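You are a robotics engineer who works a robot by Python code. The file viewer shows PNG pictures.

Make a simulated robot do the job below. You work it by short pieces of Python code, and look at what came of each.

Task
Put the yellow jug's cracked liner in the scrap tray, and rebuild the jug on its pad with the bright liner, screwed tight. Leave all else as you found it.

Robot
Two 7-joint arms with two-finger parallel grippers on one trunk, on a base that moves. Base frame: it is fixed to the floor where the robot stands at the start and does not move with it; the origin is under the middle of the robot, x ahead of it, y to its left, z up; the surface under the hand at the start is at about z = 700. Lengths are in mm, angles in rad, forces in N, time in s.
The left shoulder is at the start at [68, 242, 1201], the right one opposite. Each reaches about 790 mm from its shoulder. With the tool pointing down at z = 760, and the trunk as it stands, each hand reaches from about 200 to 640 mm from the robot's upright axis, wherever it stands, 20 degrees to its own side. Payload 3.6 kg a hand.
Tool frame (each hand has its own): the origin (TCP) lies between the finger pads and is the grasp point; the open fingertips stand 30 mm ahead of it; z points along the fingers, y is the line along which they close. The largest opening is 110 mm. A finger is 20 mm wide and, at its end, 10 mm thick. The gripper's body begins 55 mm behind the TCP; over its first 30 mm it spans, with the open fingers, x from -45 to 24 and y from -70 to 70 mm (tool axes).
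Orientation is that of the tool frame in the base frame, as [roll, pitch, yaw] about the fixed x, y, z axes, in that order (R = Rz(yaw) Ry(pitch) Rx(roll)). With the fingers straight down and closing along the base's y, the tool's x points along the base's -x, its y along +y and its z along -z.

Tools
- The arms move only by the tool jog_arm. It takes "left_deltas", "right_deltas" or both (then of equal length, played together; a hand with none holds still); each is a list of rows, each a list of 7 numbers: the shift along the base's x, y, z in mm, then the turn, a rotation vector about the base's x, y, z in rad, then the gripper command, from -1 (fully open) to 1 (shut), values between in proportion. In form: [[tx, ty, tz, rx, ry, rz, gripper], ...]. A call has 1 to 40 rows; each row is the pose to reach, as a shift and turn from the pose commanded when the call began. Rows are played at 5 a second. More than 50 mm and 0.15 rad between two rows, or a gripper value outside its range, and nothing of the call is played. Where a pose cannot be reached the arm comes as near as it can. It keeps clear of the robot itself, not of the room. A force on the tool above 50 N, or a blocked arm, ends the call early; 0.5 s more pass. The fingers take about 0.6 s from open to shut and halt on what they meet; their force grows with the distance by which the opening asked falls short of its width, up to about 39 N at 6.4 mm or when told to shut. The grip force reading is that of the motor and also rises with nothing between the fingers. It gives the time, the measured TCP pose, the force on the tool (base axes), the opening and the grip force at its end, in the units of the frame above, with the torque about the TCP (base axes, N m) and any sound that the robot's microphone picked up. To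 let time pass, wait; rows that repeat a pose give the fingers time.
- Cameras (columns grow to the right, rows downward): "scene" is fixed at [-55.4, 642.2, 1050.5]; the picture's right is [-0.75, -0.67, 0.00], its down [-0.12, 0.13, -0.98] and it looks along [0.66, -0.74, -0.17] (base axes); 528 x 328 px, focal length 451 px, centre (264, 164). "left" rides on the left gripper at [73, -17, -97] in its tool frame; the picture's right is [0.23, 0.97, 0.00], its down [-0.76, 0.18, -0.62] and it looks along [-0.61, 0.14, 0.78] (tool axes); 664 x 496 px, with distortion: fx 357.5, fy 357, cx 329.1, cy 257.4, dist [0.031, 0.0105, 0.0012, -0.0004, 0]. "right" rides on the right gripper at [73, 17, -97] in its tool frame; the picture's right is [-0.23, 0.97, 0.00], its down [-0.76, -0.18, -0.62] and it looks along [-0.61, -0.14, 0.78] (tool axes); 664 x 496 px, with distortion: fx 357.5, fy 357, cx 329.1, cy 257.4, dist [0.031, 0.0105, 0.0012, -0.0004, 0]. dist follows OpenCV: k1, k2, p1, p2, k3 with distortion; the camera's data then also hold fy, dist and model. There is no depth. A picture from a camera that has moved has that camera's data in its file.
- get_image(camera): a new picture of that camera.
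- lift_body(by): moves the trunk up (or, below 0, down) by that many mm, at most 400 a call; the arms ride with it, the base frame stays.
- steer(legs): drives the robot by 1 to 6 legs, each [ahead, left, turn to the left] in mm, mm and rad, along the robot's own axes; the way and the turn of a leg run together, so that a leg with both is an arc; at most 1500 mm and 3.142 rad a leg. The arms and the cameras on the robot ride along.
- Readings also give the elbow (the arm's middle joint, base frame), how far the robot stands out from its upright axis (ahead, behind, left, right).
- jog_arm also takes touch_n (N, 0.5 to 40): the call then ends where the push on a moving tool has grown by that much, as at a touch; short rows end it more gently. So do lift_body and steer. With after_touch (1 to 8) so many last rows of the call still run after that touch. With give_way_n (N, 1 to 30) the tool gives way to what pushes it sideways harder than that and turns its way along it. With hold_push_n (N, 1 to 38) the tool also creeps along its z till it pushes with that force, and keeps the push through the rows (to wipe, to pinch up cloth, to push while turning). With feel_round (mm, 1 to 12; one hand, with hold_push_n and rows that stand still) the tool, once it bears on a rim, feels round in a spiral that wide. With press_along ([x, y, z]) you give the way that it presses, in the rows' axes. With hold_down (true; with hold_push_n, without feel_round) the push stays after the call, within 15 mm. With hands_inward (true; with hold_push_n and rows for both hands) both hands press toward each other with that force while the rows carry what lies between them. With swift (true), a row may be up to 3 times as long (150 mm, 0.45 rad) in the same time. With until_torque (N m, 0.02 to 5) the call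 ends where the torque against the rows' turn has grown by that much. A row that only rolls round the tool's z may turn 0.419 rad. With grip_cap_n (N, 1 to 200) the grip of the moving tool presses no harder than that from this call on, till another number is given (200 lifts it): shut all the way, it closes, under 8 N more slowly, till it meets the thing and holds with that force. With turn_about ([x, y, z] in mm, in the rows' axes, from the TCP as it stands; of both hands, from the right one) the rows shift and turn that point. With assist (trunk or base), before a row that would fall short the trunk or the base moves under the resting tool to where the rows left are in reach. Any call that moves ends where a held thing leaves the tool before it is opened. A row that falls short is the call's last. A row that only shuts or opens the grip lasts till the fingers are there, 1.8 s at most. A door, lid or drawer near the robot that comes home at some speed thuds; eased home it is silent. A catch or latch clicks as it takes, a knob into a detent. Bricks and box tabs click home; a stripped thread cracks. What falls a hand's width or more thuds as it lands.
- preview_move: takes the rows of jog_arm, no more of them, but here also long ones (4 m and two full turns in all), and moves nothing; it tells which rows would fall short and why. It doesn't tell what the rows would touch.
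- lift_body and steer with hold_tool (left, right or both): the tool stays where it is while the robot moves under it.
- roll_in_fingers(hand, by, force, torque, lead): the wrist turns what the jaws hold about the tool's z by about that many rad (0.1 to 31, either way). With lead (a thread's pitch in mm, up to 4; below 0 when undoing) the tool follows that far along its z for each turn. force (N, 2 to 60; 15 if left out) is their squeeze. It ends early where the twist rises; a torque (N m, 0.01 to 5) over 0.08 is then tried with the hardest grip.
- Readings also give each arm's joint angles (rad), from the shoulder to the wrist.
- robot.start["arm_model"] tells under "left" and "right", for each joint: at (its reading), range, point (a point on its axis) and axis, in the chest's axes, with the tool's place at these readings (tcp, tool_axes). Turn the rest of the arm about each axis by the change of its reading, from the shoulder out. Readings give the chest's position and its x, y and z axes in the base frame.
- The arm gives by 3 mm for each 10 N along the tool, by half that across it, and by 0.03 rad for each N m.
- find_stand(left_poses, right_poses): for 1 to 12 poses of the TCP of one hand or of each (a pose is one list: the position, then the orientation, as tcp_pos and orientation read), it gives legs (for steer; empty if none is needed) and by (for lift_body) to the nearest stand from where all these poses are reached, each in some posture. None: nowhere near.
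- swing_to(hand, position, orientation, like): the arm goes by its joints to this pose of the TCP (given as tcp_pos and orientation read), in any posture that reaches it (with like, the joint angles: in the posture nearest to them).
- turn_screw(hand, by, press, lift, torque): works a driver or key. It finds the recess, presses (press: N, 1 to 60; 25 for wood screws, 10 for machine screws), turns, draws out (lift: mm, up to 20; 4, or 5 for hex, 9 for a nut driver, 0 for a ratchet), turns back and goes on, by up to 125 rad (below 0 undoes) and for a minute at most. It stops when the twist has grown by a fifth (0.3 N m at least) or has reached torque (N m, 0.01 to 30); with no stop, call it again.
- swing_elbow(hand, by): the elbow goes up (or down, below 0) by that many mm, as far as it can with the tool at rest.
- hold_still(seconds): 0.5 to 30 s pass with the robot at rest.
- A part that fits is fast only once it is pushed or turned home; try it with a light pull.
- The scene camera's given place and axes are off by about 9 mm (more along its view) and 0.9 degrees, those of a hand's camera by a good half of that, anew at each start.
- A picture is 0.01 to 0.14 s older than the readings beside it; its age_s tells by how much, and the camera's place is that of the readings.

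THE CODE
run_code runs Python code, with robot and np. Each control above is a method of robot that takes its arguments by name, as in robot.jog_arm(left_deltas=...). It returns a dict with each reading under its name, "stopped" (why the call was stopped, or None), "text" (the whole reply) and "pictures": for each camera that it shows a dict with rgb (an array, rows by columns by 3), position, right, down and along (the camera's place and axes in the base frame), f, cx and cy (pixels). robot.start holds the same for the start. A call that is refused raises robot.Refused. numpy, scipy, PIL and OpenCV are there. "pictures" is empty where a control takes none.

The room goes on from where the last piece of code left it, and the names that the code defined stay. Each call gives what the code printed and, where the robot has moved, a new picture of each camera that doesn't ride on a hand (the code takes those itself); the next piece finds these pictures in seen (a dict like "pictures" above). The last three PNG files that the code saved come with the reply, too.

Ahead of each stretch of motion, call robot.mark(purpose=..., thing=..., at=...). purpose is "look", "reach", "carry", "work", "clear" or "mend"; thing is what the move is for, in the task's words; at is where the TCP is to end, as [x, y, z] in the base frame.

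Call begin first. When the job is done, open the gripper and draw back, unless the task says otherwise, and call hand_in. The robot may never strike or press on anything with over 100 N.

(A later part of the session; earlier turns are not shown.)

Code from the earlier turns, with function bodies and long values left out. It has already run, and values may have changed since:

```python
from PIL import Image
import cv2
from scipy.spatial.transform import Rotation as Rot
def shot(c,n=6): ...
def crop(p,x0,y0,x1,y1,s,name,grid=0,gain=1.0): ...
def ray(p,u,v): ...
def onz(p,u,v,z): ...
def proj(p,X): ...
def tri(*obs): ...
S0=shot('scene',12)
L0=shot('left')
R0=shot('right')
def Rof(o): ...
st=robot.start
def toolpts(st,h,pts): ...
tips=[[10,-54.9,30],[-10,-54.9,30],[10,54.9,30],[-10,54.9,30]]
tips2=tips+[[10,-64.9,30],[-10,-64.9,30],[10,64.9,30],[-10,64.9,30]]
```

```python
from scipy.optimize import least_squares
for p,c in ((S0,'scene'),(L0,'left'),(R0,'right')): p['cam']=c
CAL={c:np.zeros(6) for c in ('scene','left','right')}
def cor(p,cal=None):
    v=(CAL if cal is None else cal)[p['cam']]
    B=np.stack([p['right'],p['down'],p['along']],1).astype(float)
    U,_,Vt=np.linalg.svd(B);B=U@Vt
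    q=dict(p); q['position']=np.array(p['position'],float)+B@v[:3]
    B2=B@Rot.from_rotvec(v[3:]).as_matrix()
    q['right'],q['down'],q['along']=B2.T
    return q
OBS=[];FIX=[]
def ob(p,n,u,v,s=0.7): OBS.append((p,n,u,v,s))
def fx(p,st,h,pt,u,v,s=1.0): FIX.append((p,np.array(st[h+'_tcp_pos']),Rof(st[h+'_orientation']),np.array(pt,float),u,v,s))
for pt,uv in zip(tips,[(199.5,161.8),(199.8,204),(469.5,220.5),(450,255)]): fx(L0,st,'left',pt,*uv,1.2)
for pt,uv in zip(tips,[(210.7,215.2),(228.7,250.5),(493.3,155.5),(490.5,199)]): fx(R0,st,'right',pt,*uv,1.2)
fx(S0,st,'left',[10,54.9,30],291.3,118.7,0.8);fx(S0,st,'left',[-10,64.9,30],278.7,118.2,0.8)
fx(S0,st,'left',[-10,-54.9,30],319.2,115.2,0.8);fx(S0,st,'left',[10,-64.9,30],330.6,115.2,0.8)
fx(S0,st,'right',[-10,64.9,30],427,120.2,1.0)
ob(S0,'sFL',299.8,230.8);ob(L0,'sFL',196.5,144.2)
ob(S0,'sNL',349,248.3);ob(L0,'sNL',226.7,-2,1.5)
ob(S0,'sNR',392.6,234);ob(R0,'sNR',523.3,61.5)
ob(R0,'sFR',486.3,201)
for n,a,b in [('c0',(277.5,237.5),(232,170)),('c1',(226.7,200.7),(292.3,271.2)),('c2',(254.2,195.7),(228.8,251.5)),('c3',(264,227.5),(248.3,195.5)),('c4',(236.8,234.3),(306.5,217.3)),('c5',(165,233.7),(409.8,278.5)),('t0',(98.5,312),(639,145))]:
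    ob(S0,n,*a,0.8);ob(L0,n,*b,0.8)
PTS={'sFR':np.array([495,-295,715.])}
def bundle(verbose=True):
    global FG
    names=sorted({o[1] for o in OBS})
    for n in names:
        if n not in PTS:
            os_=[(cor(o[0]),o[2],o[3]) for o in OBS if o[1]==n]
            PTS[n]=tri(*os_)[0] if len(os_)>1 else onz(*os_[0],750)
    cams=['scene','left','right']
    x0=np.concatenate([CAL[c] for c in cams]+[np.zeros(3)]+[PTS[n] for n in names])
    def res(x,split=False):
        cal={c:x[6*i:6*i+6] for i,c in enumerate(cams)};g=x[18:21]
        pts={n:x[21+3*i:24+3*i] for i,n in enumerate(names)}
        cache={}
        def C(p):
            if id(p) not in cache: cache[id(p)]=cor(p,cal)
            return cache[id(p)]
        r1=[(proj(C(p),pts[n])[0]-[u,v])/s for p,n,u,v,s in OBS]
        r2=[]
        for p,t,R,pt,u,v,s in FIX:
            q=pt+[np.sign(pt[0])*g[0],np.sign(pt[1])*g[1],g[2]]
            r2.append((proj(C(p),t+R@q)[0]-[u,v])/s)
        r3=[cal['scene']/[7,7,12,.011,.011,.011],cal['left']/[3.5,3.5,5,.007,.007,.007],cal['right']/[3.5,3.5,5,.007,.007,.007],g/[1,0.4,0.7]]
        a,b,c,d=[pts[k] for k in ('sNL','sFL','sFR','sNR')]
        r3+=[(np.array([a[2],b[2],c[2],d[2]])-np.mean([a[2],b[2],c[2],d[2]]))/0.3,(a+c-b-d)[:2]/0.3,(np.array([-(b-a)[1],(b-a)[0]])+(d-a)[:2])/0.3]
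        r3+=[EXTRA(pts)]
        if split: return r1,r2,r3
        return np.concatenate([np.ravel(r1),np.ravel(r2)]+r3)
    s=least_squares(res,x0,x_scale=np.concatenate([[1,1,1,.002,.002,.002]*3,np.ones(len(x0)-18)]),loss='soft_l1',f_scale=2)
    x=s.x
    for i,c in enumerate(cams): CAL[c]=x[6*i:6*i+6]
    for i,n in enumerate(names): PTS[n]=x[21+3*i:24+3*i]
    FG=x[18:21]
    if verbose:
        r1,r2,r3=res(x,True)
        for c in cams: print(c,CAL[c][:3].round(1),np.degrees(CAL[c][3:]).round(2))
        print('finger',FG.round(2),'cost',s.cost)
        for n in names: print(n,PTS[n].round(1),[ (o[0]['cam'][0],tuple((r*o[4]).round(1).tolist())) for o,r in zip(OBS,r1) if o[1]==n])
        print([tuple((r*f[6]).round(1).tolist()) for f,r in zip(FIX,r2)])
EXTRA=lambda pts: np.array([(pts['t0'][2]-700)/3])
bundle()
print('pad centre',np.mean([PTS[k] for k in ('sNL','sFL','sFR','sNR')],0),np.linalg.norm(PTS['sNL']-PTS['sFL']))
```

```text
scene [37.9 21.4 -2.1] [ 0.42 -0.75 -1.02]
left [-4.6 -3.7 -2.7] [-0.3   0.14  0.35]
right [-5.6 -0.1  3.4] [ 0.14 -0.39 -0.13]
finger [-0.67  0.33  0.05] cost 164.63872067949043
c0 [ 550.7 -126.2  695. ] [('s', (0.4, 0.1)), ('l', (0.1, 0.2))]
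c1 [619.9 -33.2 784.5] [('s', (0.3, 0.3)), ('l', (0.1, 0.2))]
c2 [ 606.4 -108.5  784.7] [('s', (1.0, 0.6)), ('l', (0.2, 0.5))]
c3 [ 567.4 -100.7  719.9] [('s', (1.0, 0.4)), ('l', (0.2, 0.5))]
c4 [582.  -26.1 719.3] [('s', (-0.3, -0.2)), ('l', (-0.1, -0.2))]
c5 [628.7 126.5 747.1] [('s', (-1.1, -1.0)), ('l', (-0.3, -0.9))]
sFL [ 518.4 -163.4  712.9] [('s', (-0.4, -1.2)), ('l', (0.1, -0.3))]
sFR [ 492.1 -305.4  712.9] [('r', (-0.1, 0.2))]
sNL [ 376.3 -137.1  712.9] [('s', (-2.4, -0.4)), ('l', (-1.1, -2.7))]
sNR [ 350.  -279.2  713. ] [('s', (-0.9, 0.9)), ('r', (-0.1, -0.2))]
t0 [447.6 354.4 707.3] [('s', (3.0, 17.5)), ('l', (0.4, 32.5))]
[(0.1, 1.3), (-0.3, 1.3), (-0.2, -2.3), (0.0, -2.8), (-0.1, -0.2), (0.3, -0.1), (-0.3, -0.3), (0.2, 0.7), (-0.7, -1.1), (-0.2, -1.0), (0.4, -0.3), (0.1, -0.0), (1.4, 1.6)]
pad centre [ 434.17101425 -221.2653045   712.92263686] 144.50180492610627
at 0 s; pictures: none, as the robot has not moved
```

```python
OBS[:]=[o for o in OBS if o[1]!='t0']
EXTRA=lambda pts: np.array([(pts['c0'][2]-702)/4])
bundle()
pc=np.mean([PTS[k] for k in ('sNL','sFL','sFR','sNR')],0)
print('pad centre',pc,np.linalg.norm(PTS['sNL']-PTS['sFL']))
S=cor(S0)
def sil(p,u,v,c):
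    o,d=ray(p,u,v); h=d[:2]/np.linalg.norm(d[:2]); t=(np.array(c[:2])-o[:2])@h
    X=o+d*t/np.linalg.norm(d[:2]); w=np.array(c[:2])-o[:2]
    return round(float(h[0]*w[1]-h[1]*w[0]),1),round(float(X[2]),1)
for v,(a,b) in {103:(330.5,375.3),110:(330.7,372),118:(328,371.5),125:(325.5,372.5),133:(322,374.5),150:(317.3,378.5),170:(314.5,380),190:(314,379.3),210:(314.5,377.5),226:(315.3,375.5)}.items():
    print(v,sil(S,a,v,pc),sil(S,b,v,pc))
print('red',sil(S,309.7,229,pc),sil(S,381,231,pc))
crop(S0,280,95,395,180,10,'a.png',10)
crop(S0,275,160,405,265,9,'b.png',10)
```

```text
scene [13.2  7.6 26.2] [-0.22  1.07 -0.24]
left [-3.6 -2.8 -2.7] [ 0.05 -0.14 -0.28]
right [-6.  -0.2  3.3] [ 0.04 -0.27 -0.04]
finger [-0.68  0.34 -0.15] cost 13.976513722951406
c0 [ 546.6 -127.6  702.2] [('s', (0.2, 0.1)), ('l', (0.0, 0.1))]
c1 [611.3 -34.9 792.6] [('s', (0.2, 0.1)), ('l', (0.0, 0.1))]
c2 [ 599.7 -108.7  791.8] [('s', (0.1, 0.1)), ('l', (0.0, 0.1))]
c3 [ 562.4 -102.   727.4] [('s', (0.8, 0.4)), ('l', (0.1, 0.4))]
c4 [575.4 -28.5 728.3] [('s', (0.3, 0.2)), ('l', (0.1, 0.2))]
c5 [618.8 120.  757.2] [('s', (0.4, 0.4)), ('l', (0.1, 0.4))]
sFL [ 516.8 -165.3  716.7] [('s', (-0.9, -0.7)), ('l', (-0.1, -0.4))]
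sFR [ 490.5 -306.   716.7] [('r', (-0.2, 0.0))]
sNL [ 376.1 -139.1  716.8] [('s', (-0.6, 0.2)), ('l', (-0.3, -1.6))]
sNR [ 349.9 -279.8  716.7] [('s', (-0.5, 0.0)), ('r', (0.1, -0.0))]
[(0.4, 0.5), (-0.3, 0.3), (-0.2, -0.3), (-0.2, -0.9), (-0.2, 0.0), (0.3, -0.0), (-0.3, -0.4), (0.1, 0.5), (-0.0, -0.1), (-0.0, 0.2), (0.2, -0.4), (0.3, -0.1), (0.4, -0.3)]
pad centre [ 433.33026544 -222.56952963  716.73251973] 143.0660598677564
103 (-40.9, 997.9) (50.8, 999.4)
110 (-40.0, 983.3) (44.9, 984.9)
118 (-45.1, 966.4) (44.7, 968.3)
125 (-49.9, 951.5) (47.4, 953.8)
133 (-56.7, 934.3) (52.3, 937.3)
150 (-65.6, 897.6) (62.2, 902.0)
170 (-70.4, 853.8) (67.4, 859.7)
190 (-70.3, 809.3) (68.2, 816.4)
210 (-68.0, 764.2) (66.7, 772.3)
226 (-65.2, 727.6) (64.3, 736.3)
red (-77.4, 720.4) (76.3, 726.5)
at 0 s; pictures: a.png, b.png
```

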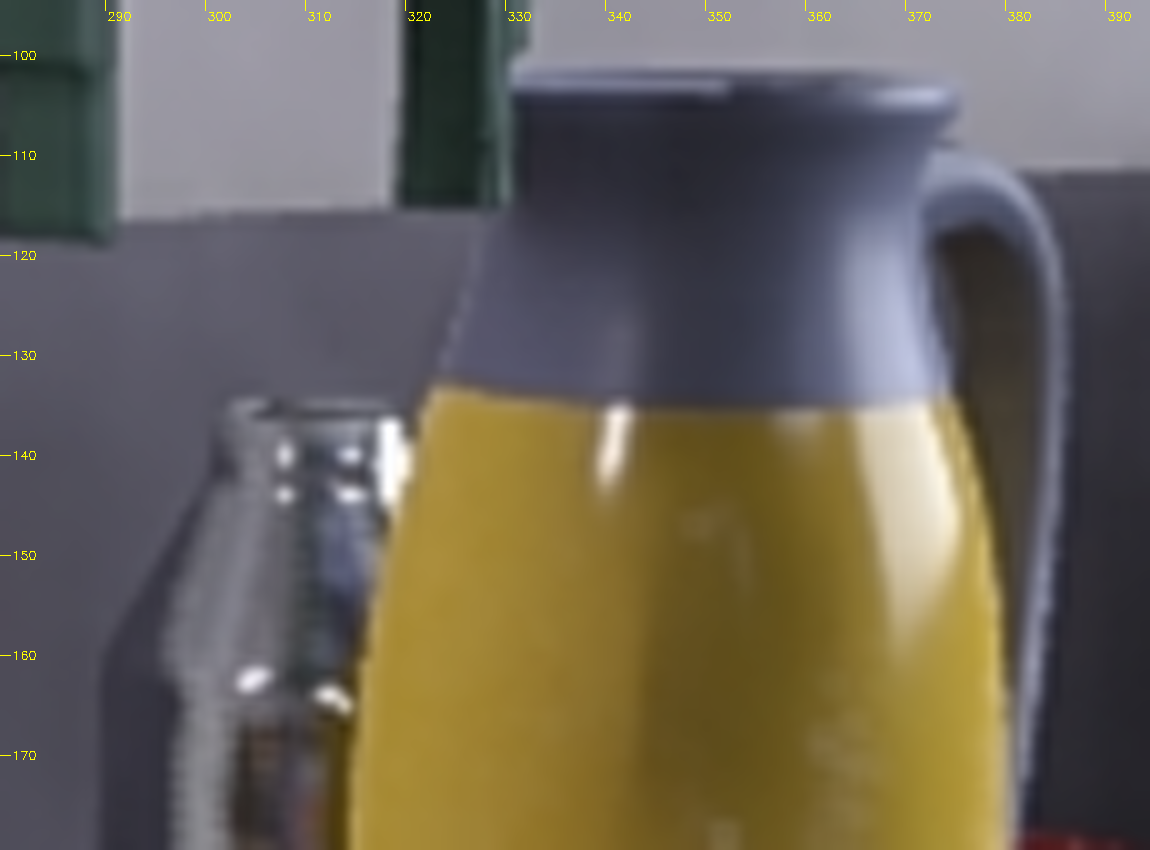

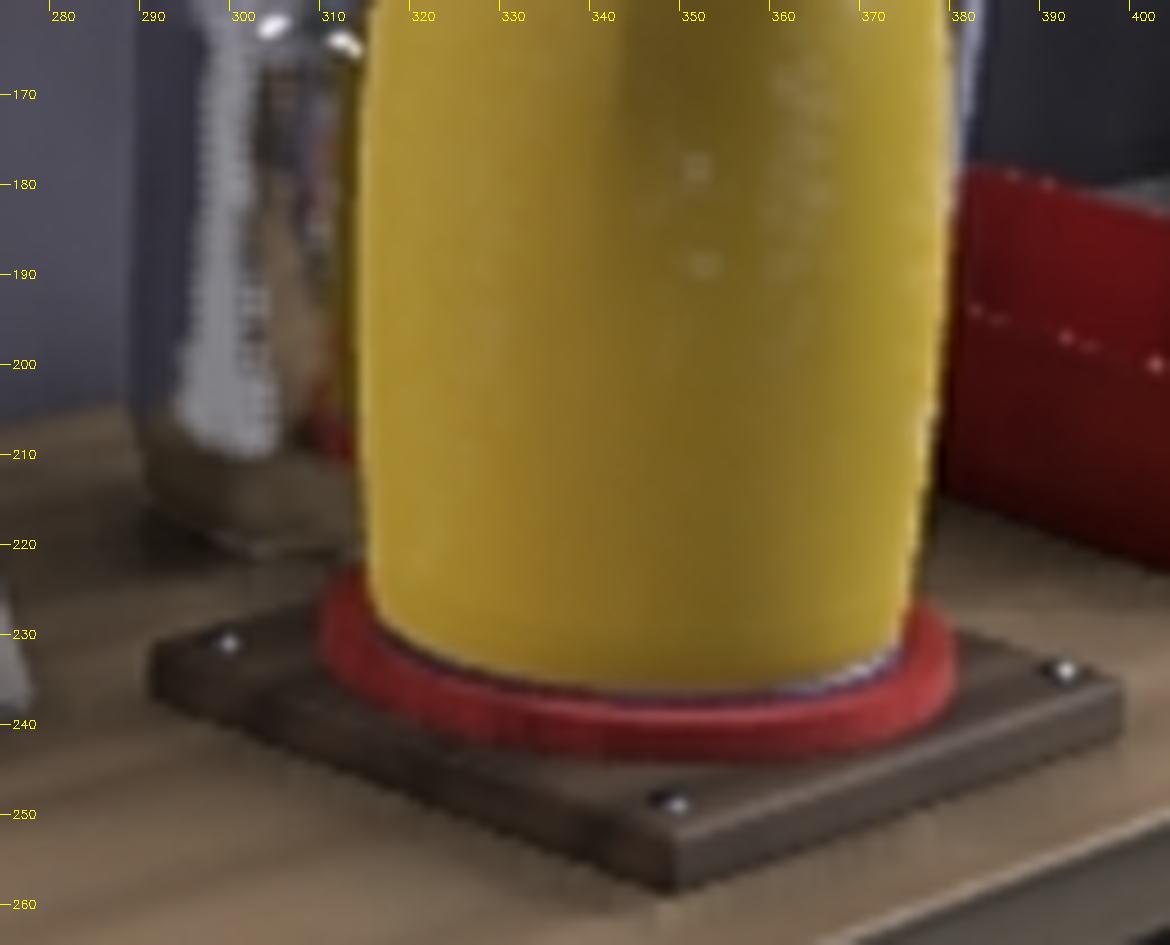

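```python
S=cor(S0);L=cor(L0);R=cor(R0)
for z in (990,1000): print('spout',onz(L,62,261,z),onz(L,50,268,z))
print('table L',[onz(L,u,v,701).round() for u,v in [(639,145),(365,0),(520,264),(165,279),(185,282)]])
print('table R',[onz(R,u,v,701).round() for u,v in [(49,25),(460,0),(205,330),(460,323)]])
print('tray floor',[onz(R,u,v,703).round() for u,v in [(243,277),(340,287),(235,77),(381,97)]])
for z in (750,755,760,765):print('tray rim',z,[onz(R,u,v,z).round() for u,v in [(221,93),(389,116),(345,316),(232,306)]], onz(S,415,202.5,z).round(), onz(S,381,178,z).round())
print('tray base scene',onz(S,414.5,225.5,701))
# liner: silhouette tangents
def hd(p,u,v,c):
    o,d=ray(p,u,v);h=d[:2]/np.linalg.norm(d[:2]);w=np.array(c[:2])-o[:2];return h[0]*w[1]-h[1]*w[0]
def f(x):
    c=x[:2];r=x[2]
    return [hd(S,310.8,136,c),abs(hd(S,289.2,175,c))-r,abs(hd(S,288.7,200,c))-r,abs(hd(R,450,283,c))-r,abs(hd(R,466,320,c))-r]
s=least_squares(f,[590,-270,50]);print(s.x,s.fun)
lc=s.x[:2]
for u,v in [(301,137),(320,137),(301,143),(289.7,161),(288.7,205),(291,214),(298,219),(310,134.5)]: print((u,v),sil(S,u,v,lc))
print('card top',[tri((S,277.5,237.5),(L,232,170))[0]])
def onplane(p,u,v,P0,n):
    o,d=ray(p,u,v);return o+d*((P0-o)@n)/(d@n)
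n=np.cross(PTS['c1']-PTS['c4'],PTS['c5']-PTS['c3'])
print([onplane(S,u,v,PTS['c0'],n).round() for u,v in [(238.5,115.5),(48,123.5),(122,280)]])
```

```text
spout [ 456.32923007 -142.27520159  990.        ] [ 461.61858648 -147.86940715  990.        ]
spout [ 446.23341389 -134.9029697  1000.        ] [ 451.07825615 -140.02704179 1000.        ]
table L [array([411., 323., 701.]), array([351., -19., 701.]), array([599., 292., 701.]), array([ 751., -215.,  701.]), array([ 751., -186.,  701.])]
table R [array([ 230., -687.,  701.]), array([ 292., -331.,  701.]), array([ 645., -739.,  701.]), array([ 721., -334.,  701.])]
tray floor [array([ 548., -634.,  703.]), array([ 599., -503.,  703.]), array([ 302., -543.,  703.]), array([ 353., -407.,  703.])]
tray rim 750 [array([ 304., -546.,  750.]), array([ 357., -406.,  750.]), array([ 611., -500.,  750.]), array([ 557., -643.,  750.])] [ 371. -449.  750.] [ 568. -664.  750.]
tray rim 755 [array([ 304., -545.,  755.]), array([ 356., -406.,  755.]), array([ 605., -499.,  755.]), array([ 552., -640.,  755.])] [ 363. -431.  755.] [ 558. -642.  755.]
tray rim 760 [array([ 303., -543.,  760.]), array([ 354., -407.,  760.]), array([ 600., -498.,  760.]), array([ 547., -637.,  760.])] [ 356. -412.  760.] [ 547. -620.  760.]
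tray rim 765 [array([ 302., -541.,  765.]), array([ 352., -407.,  765.]), array([ 594., -497.,  765.]), array([ 543., -634.,  765.])] [ 349. -394.  765.] [ 536. -597.  765.]
tray base scene [ 356.38330134 -419.43799694  701.        ]
[ 586.08839048 -302.20281103   51.7286019 ] [-0.00640821 -0.07412559  0.07243685  0.89393149 -0.89224275]
(301, 137) (-24.1, 907.2)
(320, 137) (22.7, 908.1)
(301, 143) (-23.8, 892.2)
(289.7, 161) (-51.0, 846.4)
(288.7, 205) (-51.6, 732.5)
(291, 214) (-45.3, 708.8)
(298, 219) (-27.2, 695.8)
(310, 134.5) (-2.1, 913.7)
card top [array([ 546.7382407 , -127.50452718,  702.27754314])]
[array([ 691., -154.,  962.]), array([765., 257., 964.]), array([609., 221., 703.])]
at 0 s; pictures: none, as the robot has not moved
```

```python
def Rdown(yaw): return Rof([np.pi,0,yaw])
def pose(p,yaw): return list(map(float,p))+[np.pi,0,float((yaw+np.pi)%(2*np.pi)-np.pi)]
d=np.radians
r=robot.preview_move(left_deltas=[[0,0,40,0,0,0,-1],[22,-188,40,0,0,d(-99),-1],[22,-188,-25,0,0,d(-99),-1],[22,-188,220,0,0,d(-99),-1]])
print(r['text'])
r=robot.preview_move(right_deltas=[[0,0,60,0,0,0,-1],[115,222,60,0,0,d(-99),-1],[115,222,60,0,0,d(-190),-1],[115,222,60,0,0,d(-279),-1],[115,222,-5,0,0,d(-279),-1],[115,222,240,0,0,d(-279),-1]])
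print(r['text']); print(r.keys())
r=robot.find_stand(left_poses=[pose([433,-222,z],y) for z in (950,1230) for y in (d(81),d(261),d(171))]+[pose([465,30,965],d(81))],right_poses=[pose([586,-302,925],d(180)),pose([586,-302,1060],d(180)),pose([433,-222,950],d(180)),pose([452,-522,925],d(180))])
print(r)
```

```text
left hand would fall short: row 2, 3, 4 (row 2: joint 2 at its end (1 is at the shoulder); short by 36.0 mm and 0.314 rad; no clear posture reaches the last pose from here; it does with the base 0.0 mm ahead and -100.0 to the left; it does with the tool turned by [-0.419, -0.314, 0.0] rad about the base axes; with assist the robot looks for a place from which the rows are in reach)
right hand would fall short: row 1 (row 1: joint 7 at its end (1 is at the shoulder); short by 51.0 mm and 0.0 rad; another posture of the arm reaches the last pose; with assist the robot looks for a place from which the rows are in reach)
dict_keys(['stopped', 'text', 'right hand would fall short', 'pictures'])
{'stopped': None, 'text': 'legs: [[150.0, -75.0, 0.0]]\nby: 100.0', 'legs': [[150.0, -75.0, 0.0]], 'by': 100.0, 'pictures': {}}
at 0 s; pictures: scene
```

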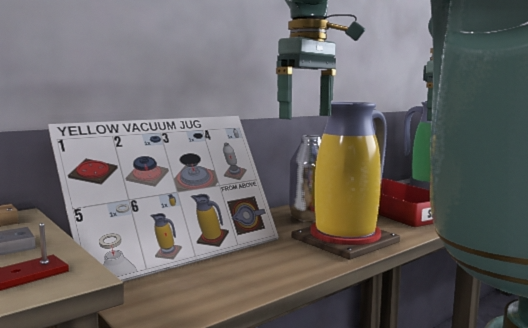

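```python
AM=robot.start['arm_model']
def rod(a,t):
    K=np.array([[0,-a[2],a[1]],[a[2],0,-a[0]],[-a[1],a[0],0]]);return np.eye(3)+np.sin(t)*K+(1-np.cos(t))*K@K
for h in AM:
    m=AM[h];m['A']=np.array(m['axis'])/np.linalg.norm(m['axis'],axis=1)[:,None];m['P']=np.array(m['point']);
def fk(h,q,cp,cR,full=False):
    m=AM[h];R=np.eye(3);t=np.zeros(3);pts=[];axs=[]
    for i in range(7):
        pts.append(R@m['P'][i]+t);axs.append(R@m['A'][i])
        Ri=rod(m['A'][i],q[i]-m['at'][i]);t=t+R@(m['P'][i]-Ri@m['P'][i]);R=R@Ri
    p=cp+cR@(R@np.array(m['tcp'])+t);Rt=cR@R@np.array(m['tool_axes']).T
    if full: return p,Rt,cp+np.array(pts)@cR.T,np.array(axs)@cR.T
    return p,Rt
cp0=np.array(st['chest position']);cR0=np.array(st['chest axes']).T
for h in ('left','right'): print(fk(h,st[h+'_joint angles'],cp0,cR0))
def ik(h,p,Rt,q0,cp,cR,it=60,ctr=0.0):
    q=np.array(q0,float);lo,hi=np.array(AM[h]['range']).T
    for k in range(it):
        pp,RR,P,A=fk(h,q,cp,cR,True)
        U,_,Vt=np.linalg.svd(Rt@RR.T)
        e=np.concatenate([(p-pp)/300,Rot.from_matrix(U@Vt).as_rotvec()])
        J=np.concatenate([np.cross(A,pp-P).T/300,A.T])
        W=np.ones(7)
        for _ in range(3):
            Jw=J*W;Ji=Jw.T@np.linalg.inv(Jw@Jw.T+1e-4*np.eye(6))
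            dq=W*(Ji@e)
            bad=((q+dq>hi)&(q>=hi-1e-6))|((q+dq<lo)&(q<=lo+1e-6))
            if not bad.any():break
            W[bad]=0
        n=np.abs(dq).max()
        if n>0.3:dq*=0.3/n
        q=np.clip(q+dq,lo,hi)
        if np.linalg.norm(e)<1e-4:break
    return q,np.linalg.norm(e[:3])*300,np.linalg.norm(e[3:])
def track(h,way,q0,cp,cR,p0,y0,n=8):
    q=np.array(q0);p=np.array(p0,float);y=y0
    for pn,yn in way:
        for s in np.linspace(0,1,n+1)[1:]:
            q,ep,er=ik(h,p+(np.array(pn)-p)*s,Rdown(y+(yn-y)*s),q,cp,cR)
        p=np.array(pn,float);y=yn
        print('  ',pn,round(np.degrees(yn)),q.round(2),round(ep,1),round(er,3),'elbow',fk(h,q,cp,cR,True)[2][3].round())
print('right')
track('right',[([330,-430,1050],d(150)),([433,-222,1050],d(81)),([433,-222,1050],d(-99)),([433,-222,985],d(-99)),([433,-222,1230],d(-99)),([465,30,1230],d(-99)),([465,30,965],d(-99)),([465,30,1060],d(-99)),([433,-222,1060],d(-99)),([433,-222,940],d(-99)),([452,-522,1030],d(-99)),([452,-522,915],d(-99)),([586,-302,915],d(-99))],st['right_joint angles'],cp0,cR0,st['right_tcp_pos'],np.pi)
for sh in ([0,-100,0],[0,-180,0],[0,-180,100]):
  print('left',sh)
  track('left',[([433,-222,1050],d(81)),([433,-222,985],d(81)),([433,-222,1230],d(81)),([465,30,1230],d(81)),([465,30,965],d(81)),([433,-222,940],d(81))],st['left_joint angles'],cp0+sh,cR0,np.array(st['left_tcp_pos'])+sh,np.pi)
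```

```text
(array([ 409.06946485,  -33.03740521, 1010.7094903 ]), array([[-9.99975607e-01, -1.18006549e-03, -4.09407493e-05],
       [-1.12315212e-03,  9.99999995e-01, -9.14612888e-05],
       [ 1.40039174e-04, -1.39982440e-04, -9.99989048e-01]]))
(array([ 317.23126494, -444.3479468 ,  990.94315454]), array([[-1.00003449e+00, -1.94030830e-04,  1.01924072e-03],
       [-1.35131614e-04,  1.00000008e+00, -5.29644913e-04],
       [-1.01901570e-03, -6.19504202e-04, -1.00003416e+00]]))
right
   [330, -430, 1050] 150 [ 0.23  2.12 -0.31  2.2  -1.57  1.31 -2.56] 0.0 0.0 elbow [  79. -513. 1358.]
   [433, -222, 1050] 81 [-0.6   2.54  0.61  2.02 -1.37  1.17 -0.81] 0.0 0.0 elbow [ 262. -406. 1383.]
   [433, -222, 1050] -99 [-0.57  2.57  0.57  2.02 -1.32  1.14  2.32] 0.0 0.0 elbow [ 261. -399. 1390.]
   [433, -222, 985] -99 [-0.75  2.57  0.57  2.02 -1.47  1.01  2.47] 0.0 0.0 elbow [ 290. -399. 1354.]
   [433, -222, 1230] -99 [-0.31  2.57  0.72  1.76 -1.25  1.72  1.91] 0.0 0.0 elbow [ 203. -396. 1438.]
   [465, 30, 1230] -99 [-0.74  2.57  1.32  1.43 -1.39  1.61  2.8 ] 168.8 0.807 elbow [ 283. -389. 1373.]
   [465, 30, 965] -99 [-1.15  2.57  1.19  2.02 -1.81  1.22  2.78] 124.2 0.228 elbow [ 335. -390. 1268.]
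   [465, 30, 1060] -99 [-1.15  2.57  1.41  1.97 -1.81  1.49  2.66] 108.5 0.219 elbow [ 334. -388. 1274.]
   [433, -222, 1060] -99 [-1.07  2.27  1.28  2.01 -1.91  1.77  2.27] 0.0 0.0 elbow [ 276. -464. 1272.]
   [433, -222, 940] -99 [-1.15  2.35  0.97  2.   -1.92  1.34  2.49] 0.0 0.0 elbow [ 298. -447. 1251.]
   [452, -522, 1030] -99 [-0.73  1.87  0.72  1.51 -1.89  1.71  1.35] 0.0 0.0 elbow [ 165. -535. 1256.]
   [452, -522, 915] -99 [-1.07  1.91  0.75  1.46 -1.75  1.32  1.5 ] 0.0 0.0 elbow [ 189. -530. 1225.]
   [586, -302, 915] -99 [-1.15  2.57  0.71  1.29 -1.39  1.14  1.88] 14.9 0.027 elbow [ 334. -397. 1256.]
left [0, -100, 0]
   [433, -222, 1050] 81 [ 1.59 -0.2  -1.29  1.27  2.21 -2.3   0.55] 0.0 0.0 elbow [ 366.   51. 1173.]
   [433, -222, 985] 81 [ 1.42 -0.2  -1.31  1.28  2.   -2.23  0.47] 0.0 0.0 elbow [ 357.   53. 1125.]
   [433, -222, 1230] 81 [ 2.06 -0.28 -1.25  0.95  2.74 -2.52  0.59] 0.0 0.0 elbow [ 337.   29. 1312.]
   [465, 30, 1230] 81 [ 2.14  0.5  -1.47  1.56  2.86 -2.38  0.31] 0.0 0.0 elbow [ 326.  265. 1325.]
   [465, 30, 965] 81 [ 1.44  0.58 -1.37  1.81  2.05 -2.05  0.17] 0.0 0.0 elbow [ 335.  288. 1133.]
   [433, -222, 940] 81 [ 1.43 -0.18 -1.47  1.25  1.93 -1.99  0.33] 0.0 0.0 elbow [ 358.   58. 1123.]
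left [0, -180, 0]
   [433, -222, 1050] 81 [ 1.58  0.07 -1.3   1.58  2.29 -2.31  0.6 ] 0.0 0.0 elbow [ 378.   53. 1170.]
   [433, -222, 985] 81 [ 1.4   0.07 -1.3   1.58  2.09 -2.27  0.53] 0.0 0.0 elbow [ 368.   54. 1116.]
   [433, -222, 1230] 81 [ 2.06  0.01 -1.3   1.3   2.82 -2.46  0.62] 0.0 0.0 elbow [ 357.   37. 1316.]
   [465, 30, 1230] 81 [ 2.27  0.7  -1.66  1.62  2.86 -2.3   0.07] 0.0 0.0 elbow [ 285.  240. 1336.]
   [465, 30, 965] 81 [ 1.6   0.81 -1.59  1.88  2.05 -1.82 -0.09] 0.0 0.0 elbow [ 301.  267. 1177.]
   [433, -222, 940] 81 [ 1.59  0.09 -1.66  1.56  2.01 -1.77  0.3 ] 0.0 0.0 elbow [ 377.   60. 1163.]
left [0, -180, 100]
   [433, -222, 1050] 81 [ 1.38  0.08 -1.38  1.56  1.98 -2.14  0.44] 0.0 0.0 elbow [ 365.   57. 1206.]
   [433, -222, 985] 81 [ 1.23  0.07 -1.39  1.5   1.77 -2.05  0.32] 0.0 0.0 elbow [ 347.   54. 1162.]
   [433, -222, 1230] 81 [ 1.83  0.06 -1.33  1.5   2.52 -2.3   0.58] 0.0 0.0 elbow [ 376.   52. 1346.]
   [465, 30, 1230] 81 [ 1.75  0.75 -1.24  1.81  2.65 -2.46  0.31] 0.0 0.0 elbow [ 312.  255. 1321.]
   [465, 30, 965] 81 [ 0.93  0.67 -0.98  1.77  1.73 -2.12 -0.12] 0.0 0.0 elbow [ 263.  236. 1130.]
   [433, -222, 940] 81 [ 1.    0.02 -1.22  1.42  1.56 -2.13  0.22] 0.0 0.0 elbow [ 312.   40. 1107.]
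at 0 s; pictures: none, as the robot has not moved
```

```python
sh=np.array([-8,-125,70.]);cp=cp0+sh
print('left')
track('left',[([433,-222,1060],d(81)),([433,-222,1060],d(-99)),([433,-222,985],d(-99)),([433,-222,985],d(60)),([433,-222,985],d(215)),([433,-222,1225],d(215)),([465,30,1225],d(215)),([465,30,965],d(215)),([433,-222,1060],d(180)),([433,-222,955],d(180))],st['left_joint angles'],cp,cR0,np.array(st['left_tcp_pos'])+sh,np.pi)
print('right')
q0=np.array(st['right_joint angles'])
for y in (180,200,160):
  q,ep,er=ik('right',np.array([433,-222,1040.]),Rdown(d(y)),[1.3,0.4,1.3,1.8,-2.0,2.0,-2.0],cp,cR0)
  print(y,q.round(2),ep,er)
q,ep,er=ik('right',np.array([433,-222,1040.]),Rdown(d(150)),[1.3,0.4,1.3,1.8,-2.0,2.0,-2.0],cp,cR0)
track('right',[([433,-222,950],d(150)),([433,-222,1040],d(150)),([452,-522,1040],d(150)),([452,-522,920],d(150)),([586,-302,1000],d(150)),([586,-302,915],d(150)),([433,-222,1000],d(150))],q,cp,cR0,[433,-222,1040],d(150))
for s in np.linspace(0,1,9):
    p,Rt,P,A=fk('right',q0+(q-q0)*s,cp,cR0,True);print(p.round(),Rt[:,2].round(2),P[3].round())
```

```text
left
   [433, -222, 1060] 81 [ 1.46 -0.11 -1.34  1.35  2.05 -2.2   0.45] 0.0 0.0 elbow [ 358.   54. 1203.]
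   [433, -222, 1060] -99 [ 1.16 -0.24 -0.96  1.35  2.1  -2.86 -2.36] 0.0 0.0 elbow [ 322.   18. 1132.]
   [433, -222, 985] -99 [ 0.86 -0.35 -0.76  1.3   1.51 -2.76 -2.74] 0.0 0.0 elbow [ 264.  -11. 1071.]
   [433, -222, 985] 60 [ 0.82 -0.4  -0.69  1.3   1.45 -2.82  0.02] 0.0 0.0 elbow [ 252.  -23. 1068.]
   [433, -222, 985] 215 [ 0.82 -0.4  -0.69  1.3   1.45 -2.82  2.72] 0.0 0.0 elbow [ 252.  -23. 1068.]
   [433, -222, 1225] 215 [ 1.81 -0.16 -1.21  1.22  2.54 -2.5   3.  ] 0.0 0.0 elbow [ 359.   39. 1314.]
   [465, 30, 1225] 215 [ 1.77  0.57 -1.19  1.7   2.75 -2.6   2.84] 0.0 0.0 elbow [ 335.  261. 1299.]
   [465, 30, 965] 215 [ 0.87  0.43 -0.8   1.74  1.85 -2.53  2.49] 0.0 0.0 elbow [ 271.  227. 1069.]
   [433, -222, 1060] 180 [ 1.22 -0.2  -1.04  1.35  2.04 -2.68  2.4 ] 0.0 0.0 elbow [ 332.   28. 1145.]
   [433, -222, 955] 180 [ 0.92 -0.26 -0.93  1.26  1.46 -2.45  1.99] 0.0 0.0 elbow [ 280.   14. 1075.]
right
180 [ 1.29  0.47 -1.2   1.87 -2.74  2.32 -2.71] 0.0001290945337703891 5.003007670780203e-07
200 [ 1.39  0.5  -1.33  1.87 -2.55  2.15 -2.92] 0.0013362582793525243 1.1258723151368651e-05
160 [ 1.24  0.45 -1.14  1.87 -2.84  2.41 -2.44] 4.8776379344980784e-05 1.2476208216592343e-07
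   [433, -222, 950] 150 [ 1.08  0.45 -1.2   1.78 -2.86  2.16 -2.19] 0.0 0.0 elbow [ 302. -478. 1107.]
   [433, -222, 1040] 150 [ 1.27  0.46 -1.18  1.87 -2.77  2.35 -2.21] 0.0 0.0 elbow [ 328. -482. 1159.]
   [452, -522, 1040] 150 [ 1.12  1.16 -0.96  1.77 -2.48  2.07 -2.78] 0.0 0.0 elbow [ 191. -644. 1204.]
   [452, -522, 920] 150 [ 0.87  1.06 -0.96  1.64 -2.49  1.75 -2.68] 0.0 0.0 elbow [ 187. -629. 1154.]
   [586, -302, 1000] 150 [ 1.34  0.38 -1.15  1.13 -2.68  2.05 -2.64] 0.0 0.0 elbow [ 343. -458. 1175.]
   [586, -302, 915] 150 [ 1.2   0.31 -1.11  0.98 -2.71  1.85 -2.63] 0.0 0.0 elbow [ 332. -437. 1134.]
   [433, -222, 1000] 150 [ 1.19  0.46 -1.2   1.84 -2.8   2.26 -2.19] 0.0 0.0 elbow [ 317. -482. 1136.]
[ 309. -569. 1061.] [ 0. -0. -1.] [  78. -650. 1405.]
[ 312. -564. 1035.] [-0.01  0.06 -1.  ] [  70. -671. 1346.]
[ 323. -544. 1008.] [-0.03  0.11 -0.99] [  78. -680. 1286.]
[ 342. -510.  986.] [-0.06  0.16 -0.99] [ 103. -675. 1230.]
[ 365. -464.  974.] [-0.08  0.18 -0.98] [ 140. -657. 1183.]
[ 390. -409.  973.] [-0.1   0.17 -0.98] [ 187. -627. 1151.]
[ 412. -349.  985.] [-0.1   0.13 -0.99] [ 237. -586. 1135.]
[ 428. -286. 1009.] [-0.06  0.07 -1.  ] [ 285. -536. 1135.]
[ 433. -222. 1040.] [ 0.  0. -1.] [ 326. -479. 1152.]
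at 0 s; pictures: none, as the robot has not moved
```

```python
ST=dict(robot.start)
def upd(r,show=True):
    global ST
    ST.update({k:v for k,v in r.items() if k not in('pictures',)})
    if show:
        print('t',r.get('time_s'),'stopped:',r.get('stopped'))
        for h in ('left','right'):
            if h+'_tcp_pos' in r: print(' ',h,r[h+'_tcp_pos'],r[h+'_orientation'],'F',r[h+'_ft_force'],'T',r[h+'_ft_torque'],'w',r[h+'_width'],r[h+'_finger_force'],'q',r.get(h+'_joint angles'))
        known=('time_s','stopped','text','pictures','trunk travel left (down, up)','robot x, y, heading','stands out','chest position','chest axes')
        for k,v in r.items():
            if k not in known and not k.startswith(('left_','right_')): print('  *',k,v)
    return r
def snap(c,n=4):
    p=shot(c,n);p['cam']=c;p['st']=dict(ST);return p
robot.mark(purpose='reach',thing='yellow jug',at=[433,-222,985])
r=upd(robot.lift_body(by=70));print(r['text'])
L1=snap('left');R1=snap('right');S1=snap('scene')
assert r['stopped'] is None and r['left_tcp_pos'][2]>1065
r=upd(robot.steer(legs=[[0,-125,0]]));print(r['text'])
L2=snap('left');R2=snap('right');S2=snap('scene')
crop(L2,0,0,664,496,2,'a.png',40);crop(R2,0,0,664,496,2,'b.png',40);crop(R1,0,0,664,496,2,'c.png',40)
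```

```text
t 1.5 stopped: None
  left [410.1, -32.6, 1079.9] [3.141, -0.004, 3.14] F [-0.5, 0.5, 0.1] T [0.0, -0.02, 0.02] w 109.8 0.1 q [1.906, 0.089, -1.868, 1.63, 2.269, -1.538, 1.92]
  right [318.8, -443.9, 1059.7] [3.141, -0.002, 3.141] F [-0.1, -0.3, 0.7] T [0.05, 0.02, 0.0] w 109.8 0.0 q [-0.002, 2.053, -0.335, 2.149, -1.655, 1.147, -3.009]
time_s: 1.5
left_tcp_pos: [410.1, -32.6, 1079.9]
left_orientation: [3.141, -0.004, 3.14]
left_ft_force: [-0.5, 0.5, 0.1]
left_ft_torque: [0.0, -0.02, 0.02]
left_width: 109.8
left_finger_force: 0.1
left_joint angles: [1.906, 0.089, -1.868, 1.63, 2.269, -1.538, 1.92]
left_elbow: [354.9, 242.5, 1344.9]
right_tcp_pos: [318.8, -443.9, 1059.7]
right_orientation: [3.141, -0.002, 3.141]
right_ft_force: [-0.1, -0.3, 0.7]
right_ft_torque: [0.05, 0.02, 0.0]
right_width: 109.8
right_finger_force: 0.0
right_joint angles: [-0.002, 2.053, -0.335, 2.149, -1.655, 1.147, -3.009]
right_elbow: [89.2, -523.3, 1407.5]
trunk travel left (down, up): [-387.0, 376.0]
robot x, y, heading: [1.6, -0.3, 0.001]
stands out: [467.0, 270.0, 306.0, 597.0]
chest position: [30.2, 0.5, 1273.7]
chest axes: [[0.9967, 0.0, -0.0814], [0.0, 1.0, 0.0004], [0.0814, -0.0004, 0.9967]]
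t 3.5 stopped: None
  left [409.8, -157.3, 1080.1] [-3.141, -0.002, 3.14] F [0.3, 0.6, -0.1] T [0.0, -0.02, 0.01] w 109.8 0.1 q [1.906, 0.091, -1.866, 1.634, 2.269, -1.538, 1.922]
  right [318.0, -568.0, 1060.2] [-3.141, -0.002, 3.141] F [0.2, -0.3, -0.5] T [-0.04, 0.02, -0.02] w 109.8 0.0 q [0.002, 2.054, -0.337, 2.149, -1.653, 1.147, -3.011]
time_s: 3.5
left_tcp_pos: [409.8, -157.3, 1080.1]
left_orientation: [-3.141, -0.002, 3.14]
left_ft_force: [0.3, 0.6, -0.1]
left_ft_torque: [0.0, -0.02, 0.01]
left_width: 109.8
left_finger_force: 0.1
left_joint angles: [1.906, 0.091, -1.866, 1.634, 2.269, -1.538, 1.922]
left_elbow: [355.7, 117.6, 1342.3]
right_tcp_pos: [318.0, -568.0, 1060.2]
right_orientation: [-3.141, -0.002, 3.141]
right_ft_force: [0.2, -0.3, -0.5]
right_ft_torque: [-0.04, 0.02, -0.02]
right_width: 109.8
right_finger_force: 0.0
right_joint angles: [0.002, 2.054, -0.337, 2.149, -1.653, 1.147, -3.011]
right_elbow: [87.6, -647.1, 1406.8]
trunk travel left (down, up): [-387.0, 376.0]
robot x, y, heading: [2.7, -126.8, -0.002]
stands out: [466.0, 270.0, 307.0, 596.0]
chest position: [29.6, -123.4, 1274.3]
chest axes: [[0.9967, -0.0015, -0.081], [0.0015, 1.0, -0.0003], [0.081, 0.0001, 0.9967]]
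at 4 s; pictures: scene, a.png, b.png, c.png
```

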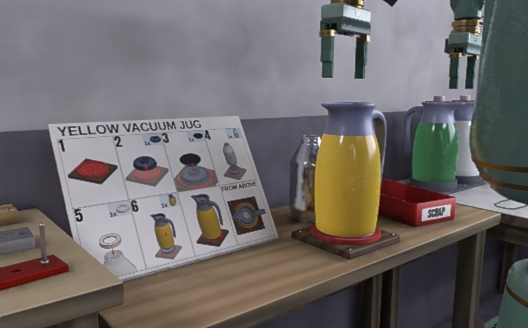

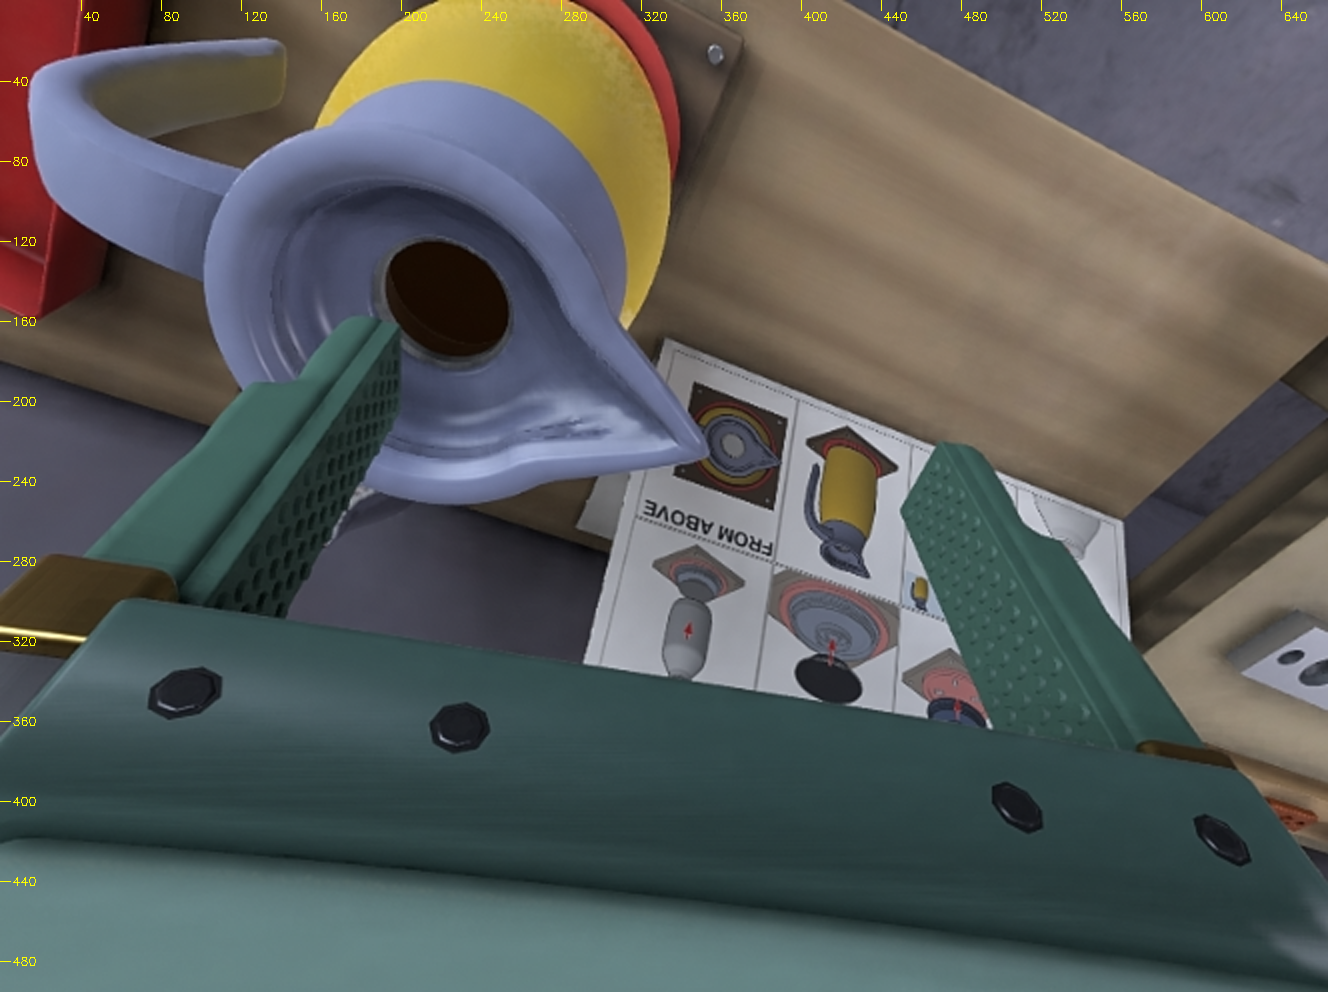

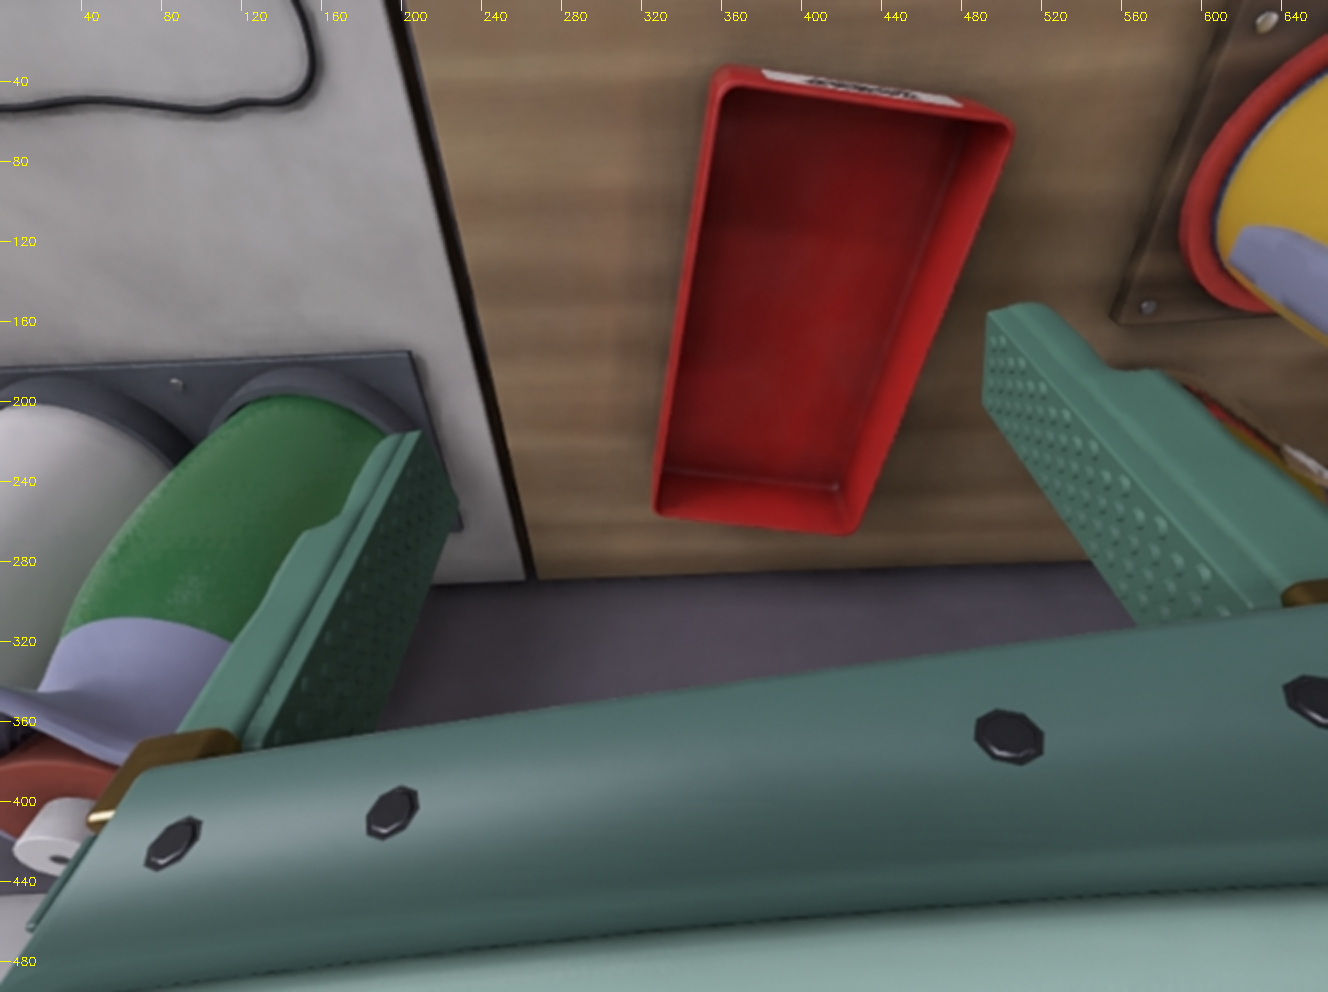

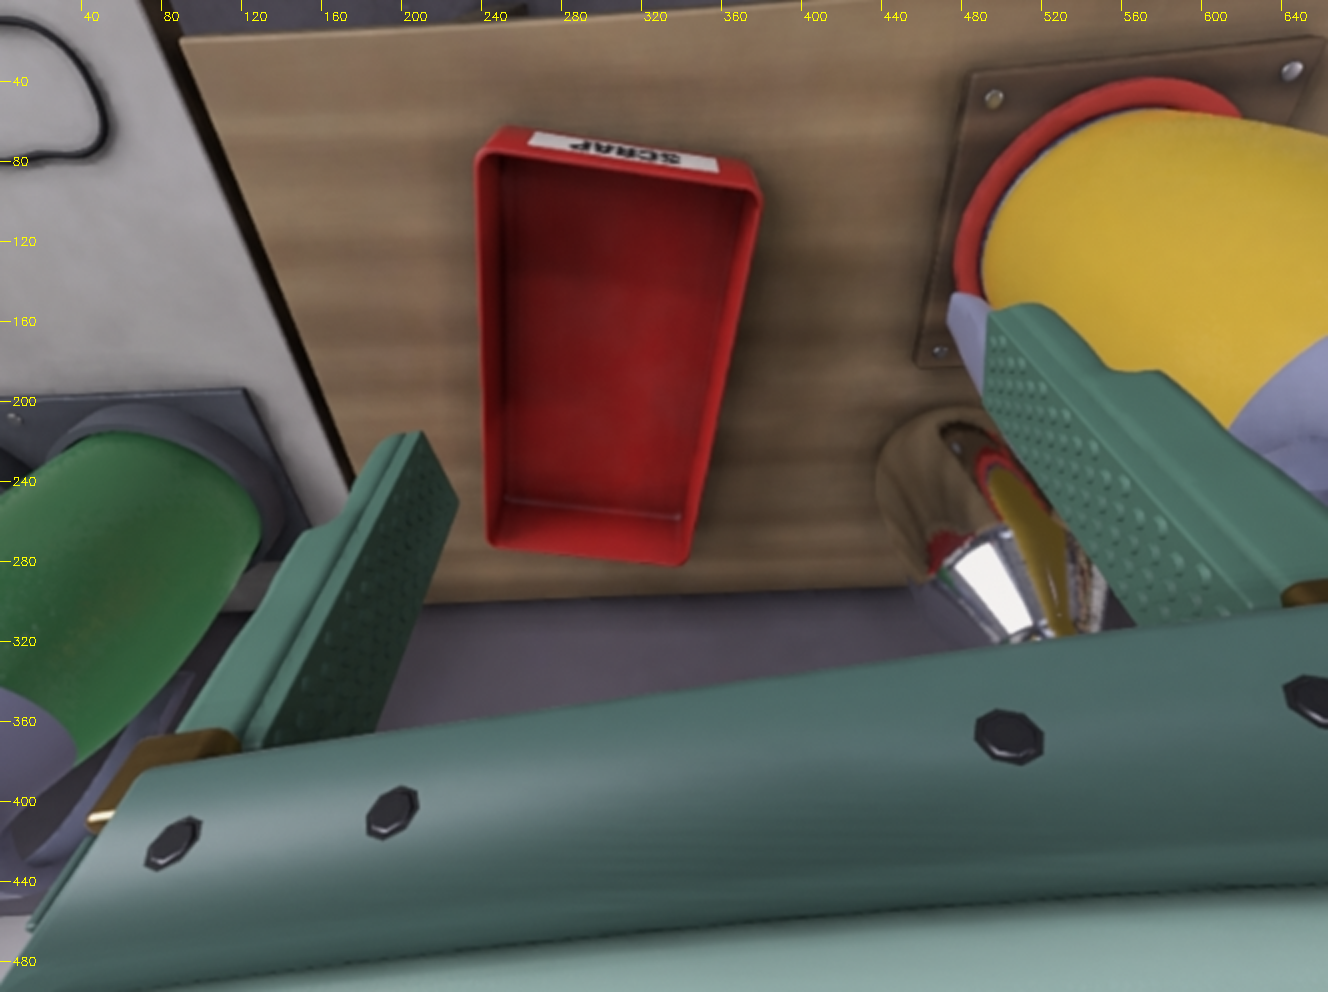

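```python
ob(L2,'sNL',356.5,26.8);ob(R1,'sNR',496,48.7);ob(R1,'sNL',645,35);ob(R1,'sFR',469.5,175.3);ob(R2,'sNR',632.7,10.3);ob(R2,'sFR',573,153)
for n,uv in [('c0',(332,168.7)),('c1',(384.3,254.2)),('c2',(336.8,237)),('c3',(346.8,190.8)),('c4',(393.3,208))]: ob(L2,n,*uv,1.0)
ob(R0,'tr1',339.5,286.7);ob(R1,'tr1',338.7,258.3);ob(R2,'tr1',417,243.3)
crop(S2,310,0,528,240,5,'a.png',10)
crop(L1,0,0,664,496,2,'b.png',40)
crop(L2,0,0,400,300,3,'c.png',20)
bundle()
print(proj(cor(S2),toolpts(S2['st'],'left',tips2)).round(1));print(proj(cor(S2),toolpts(S2['st'],'right',tips2)).round(1))
```

```text
scene [12.6  8.7 29.1] [-0.11  1.14 -0.24]
left [-3.1 -3.1 -2.3] [-0.03 -0.31 -0.37]
right [-5.3 -1.4  3.4] [-0.43 -0.47 -0.16]
finger [-0.69  0.21 -0.16] cost 21.453051460869816
c0 [ 546.3 -127.6  703.9] [('s', (0.1, -0.0)), ('l', (0.4, 0.1)), ('l', (-0.8, -0.2))]
c1 [611.6 -36.  792.9] [('s', (0.1, 0.3)), ('l', (-0.5, 0.0)), ('l', (0.8, 0.2))]
c2 [ 598.4 -108.4  793.9] [('s', (0.2, -0.3)), ('l', (0.5, -0.1)), ('l', (-0.8, 0.1))]
c3 [ 562.1 -102.1  729.2] [('s', (0.7, 0.1)), ('l', (0.4, 0.5)), ('l', (-0.5, -0.3))]
c4 [574.6 -29.1 729.6] [('s', (0.4, 0.1)), ('l', (0.3, -0.2)), ('l', (-0.4, 0.7))]
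c5 [618.5 118.8 758. ] [('s', (0.4, 0.4)), ('l', (0.1, 0.4))]
sFL [ 517.3 -165.5  717.5] [('s', (-1.2, -0.5)), ('l', (0.2, -0.2))]
sFR [ 492.1 -306.8  717.5] [('r', (0.6, -0.1)), ('r', (-0.5, 0.6)), ('r', (-0.1, -0.1))]
sNL [ 376.1 -140.3  717.5] [('s', (-0.2, 0.3)), ('l', (-1.2, -2.7)), ('l', (-0.3, 0.1)), ('r', (-0.1, 0.4))]
sNR [ 350.9 -281.6  717.5] [('s', (-0.5, -0.1)), ('r', (0.5, -0.7)), ('r', (-0.1, 0.7)), ('r', (-0.3, -0.6))]
tr1 [ 596.6 -504.6  708.8] [('r', (-0.0, -0.0)), ('r', (0.0, 0.2)), ('r', (-0.0, -0.2))]
[(0.3, 0.3), (-0.3, 0.2), (0.0, -0.1), (-0.0, -0.7), (-0.3, -0.3), (0.3, -0.5), (-0.3, -0.1), (0.0, 0.8), (-0.0, -0.1), (-0.1, 0.2), (0.1, -0.3), (0.2, -0.0), (0.5, -0.1)]
[[363.5  77.8]
 [354.6  77.9]
 [334.1  77. ]
 [324.8  77. ]
 [365.9  77.9]
 [357.1  77.9]
 [331.1  76.9]
 [321.8  76.9]]
[[473.4  88. ]
 [465.2  88. ]
 [459.4  88.2]
 [450.7  88.1]
 [474.6  88. ]
 [466.5  88. ]
 [458.   88.2]
 [449.3  88.1]]
at 4 s; pictures: a.png, b.png, c.png
```

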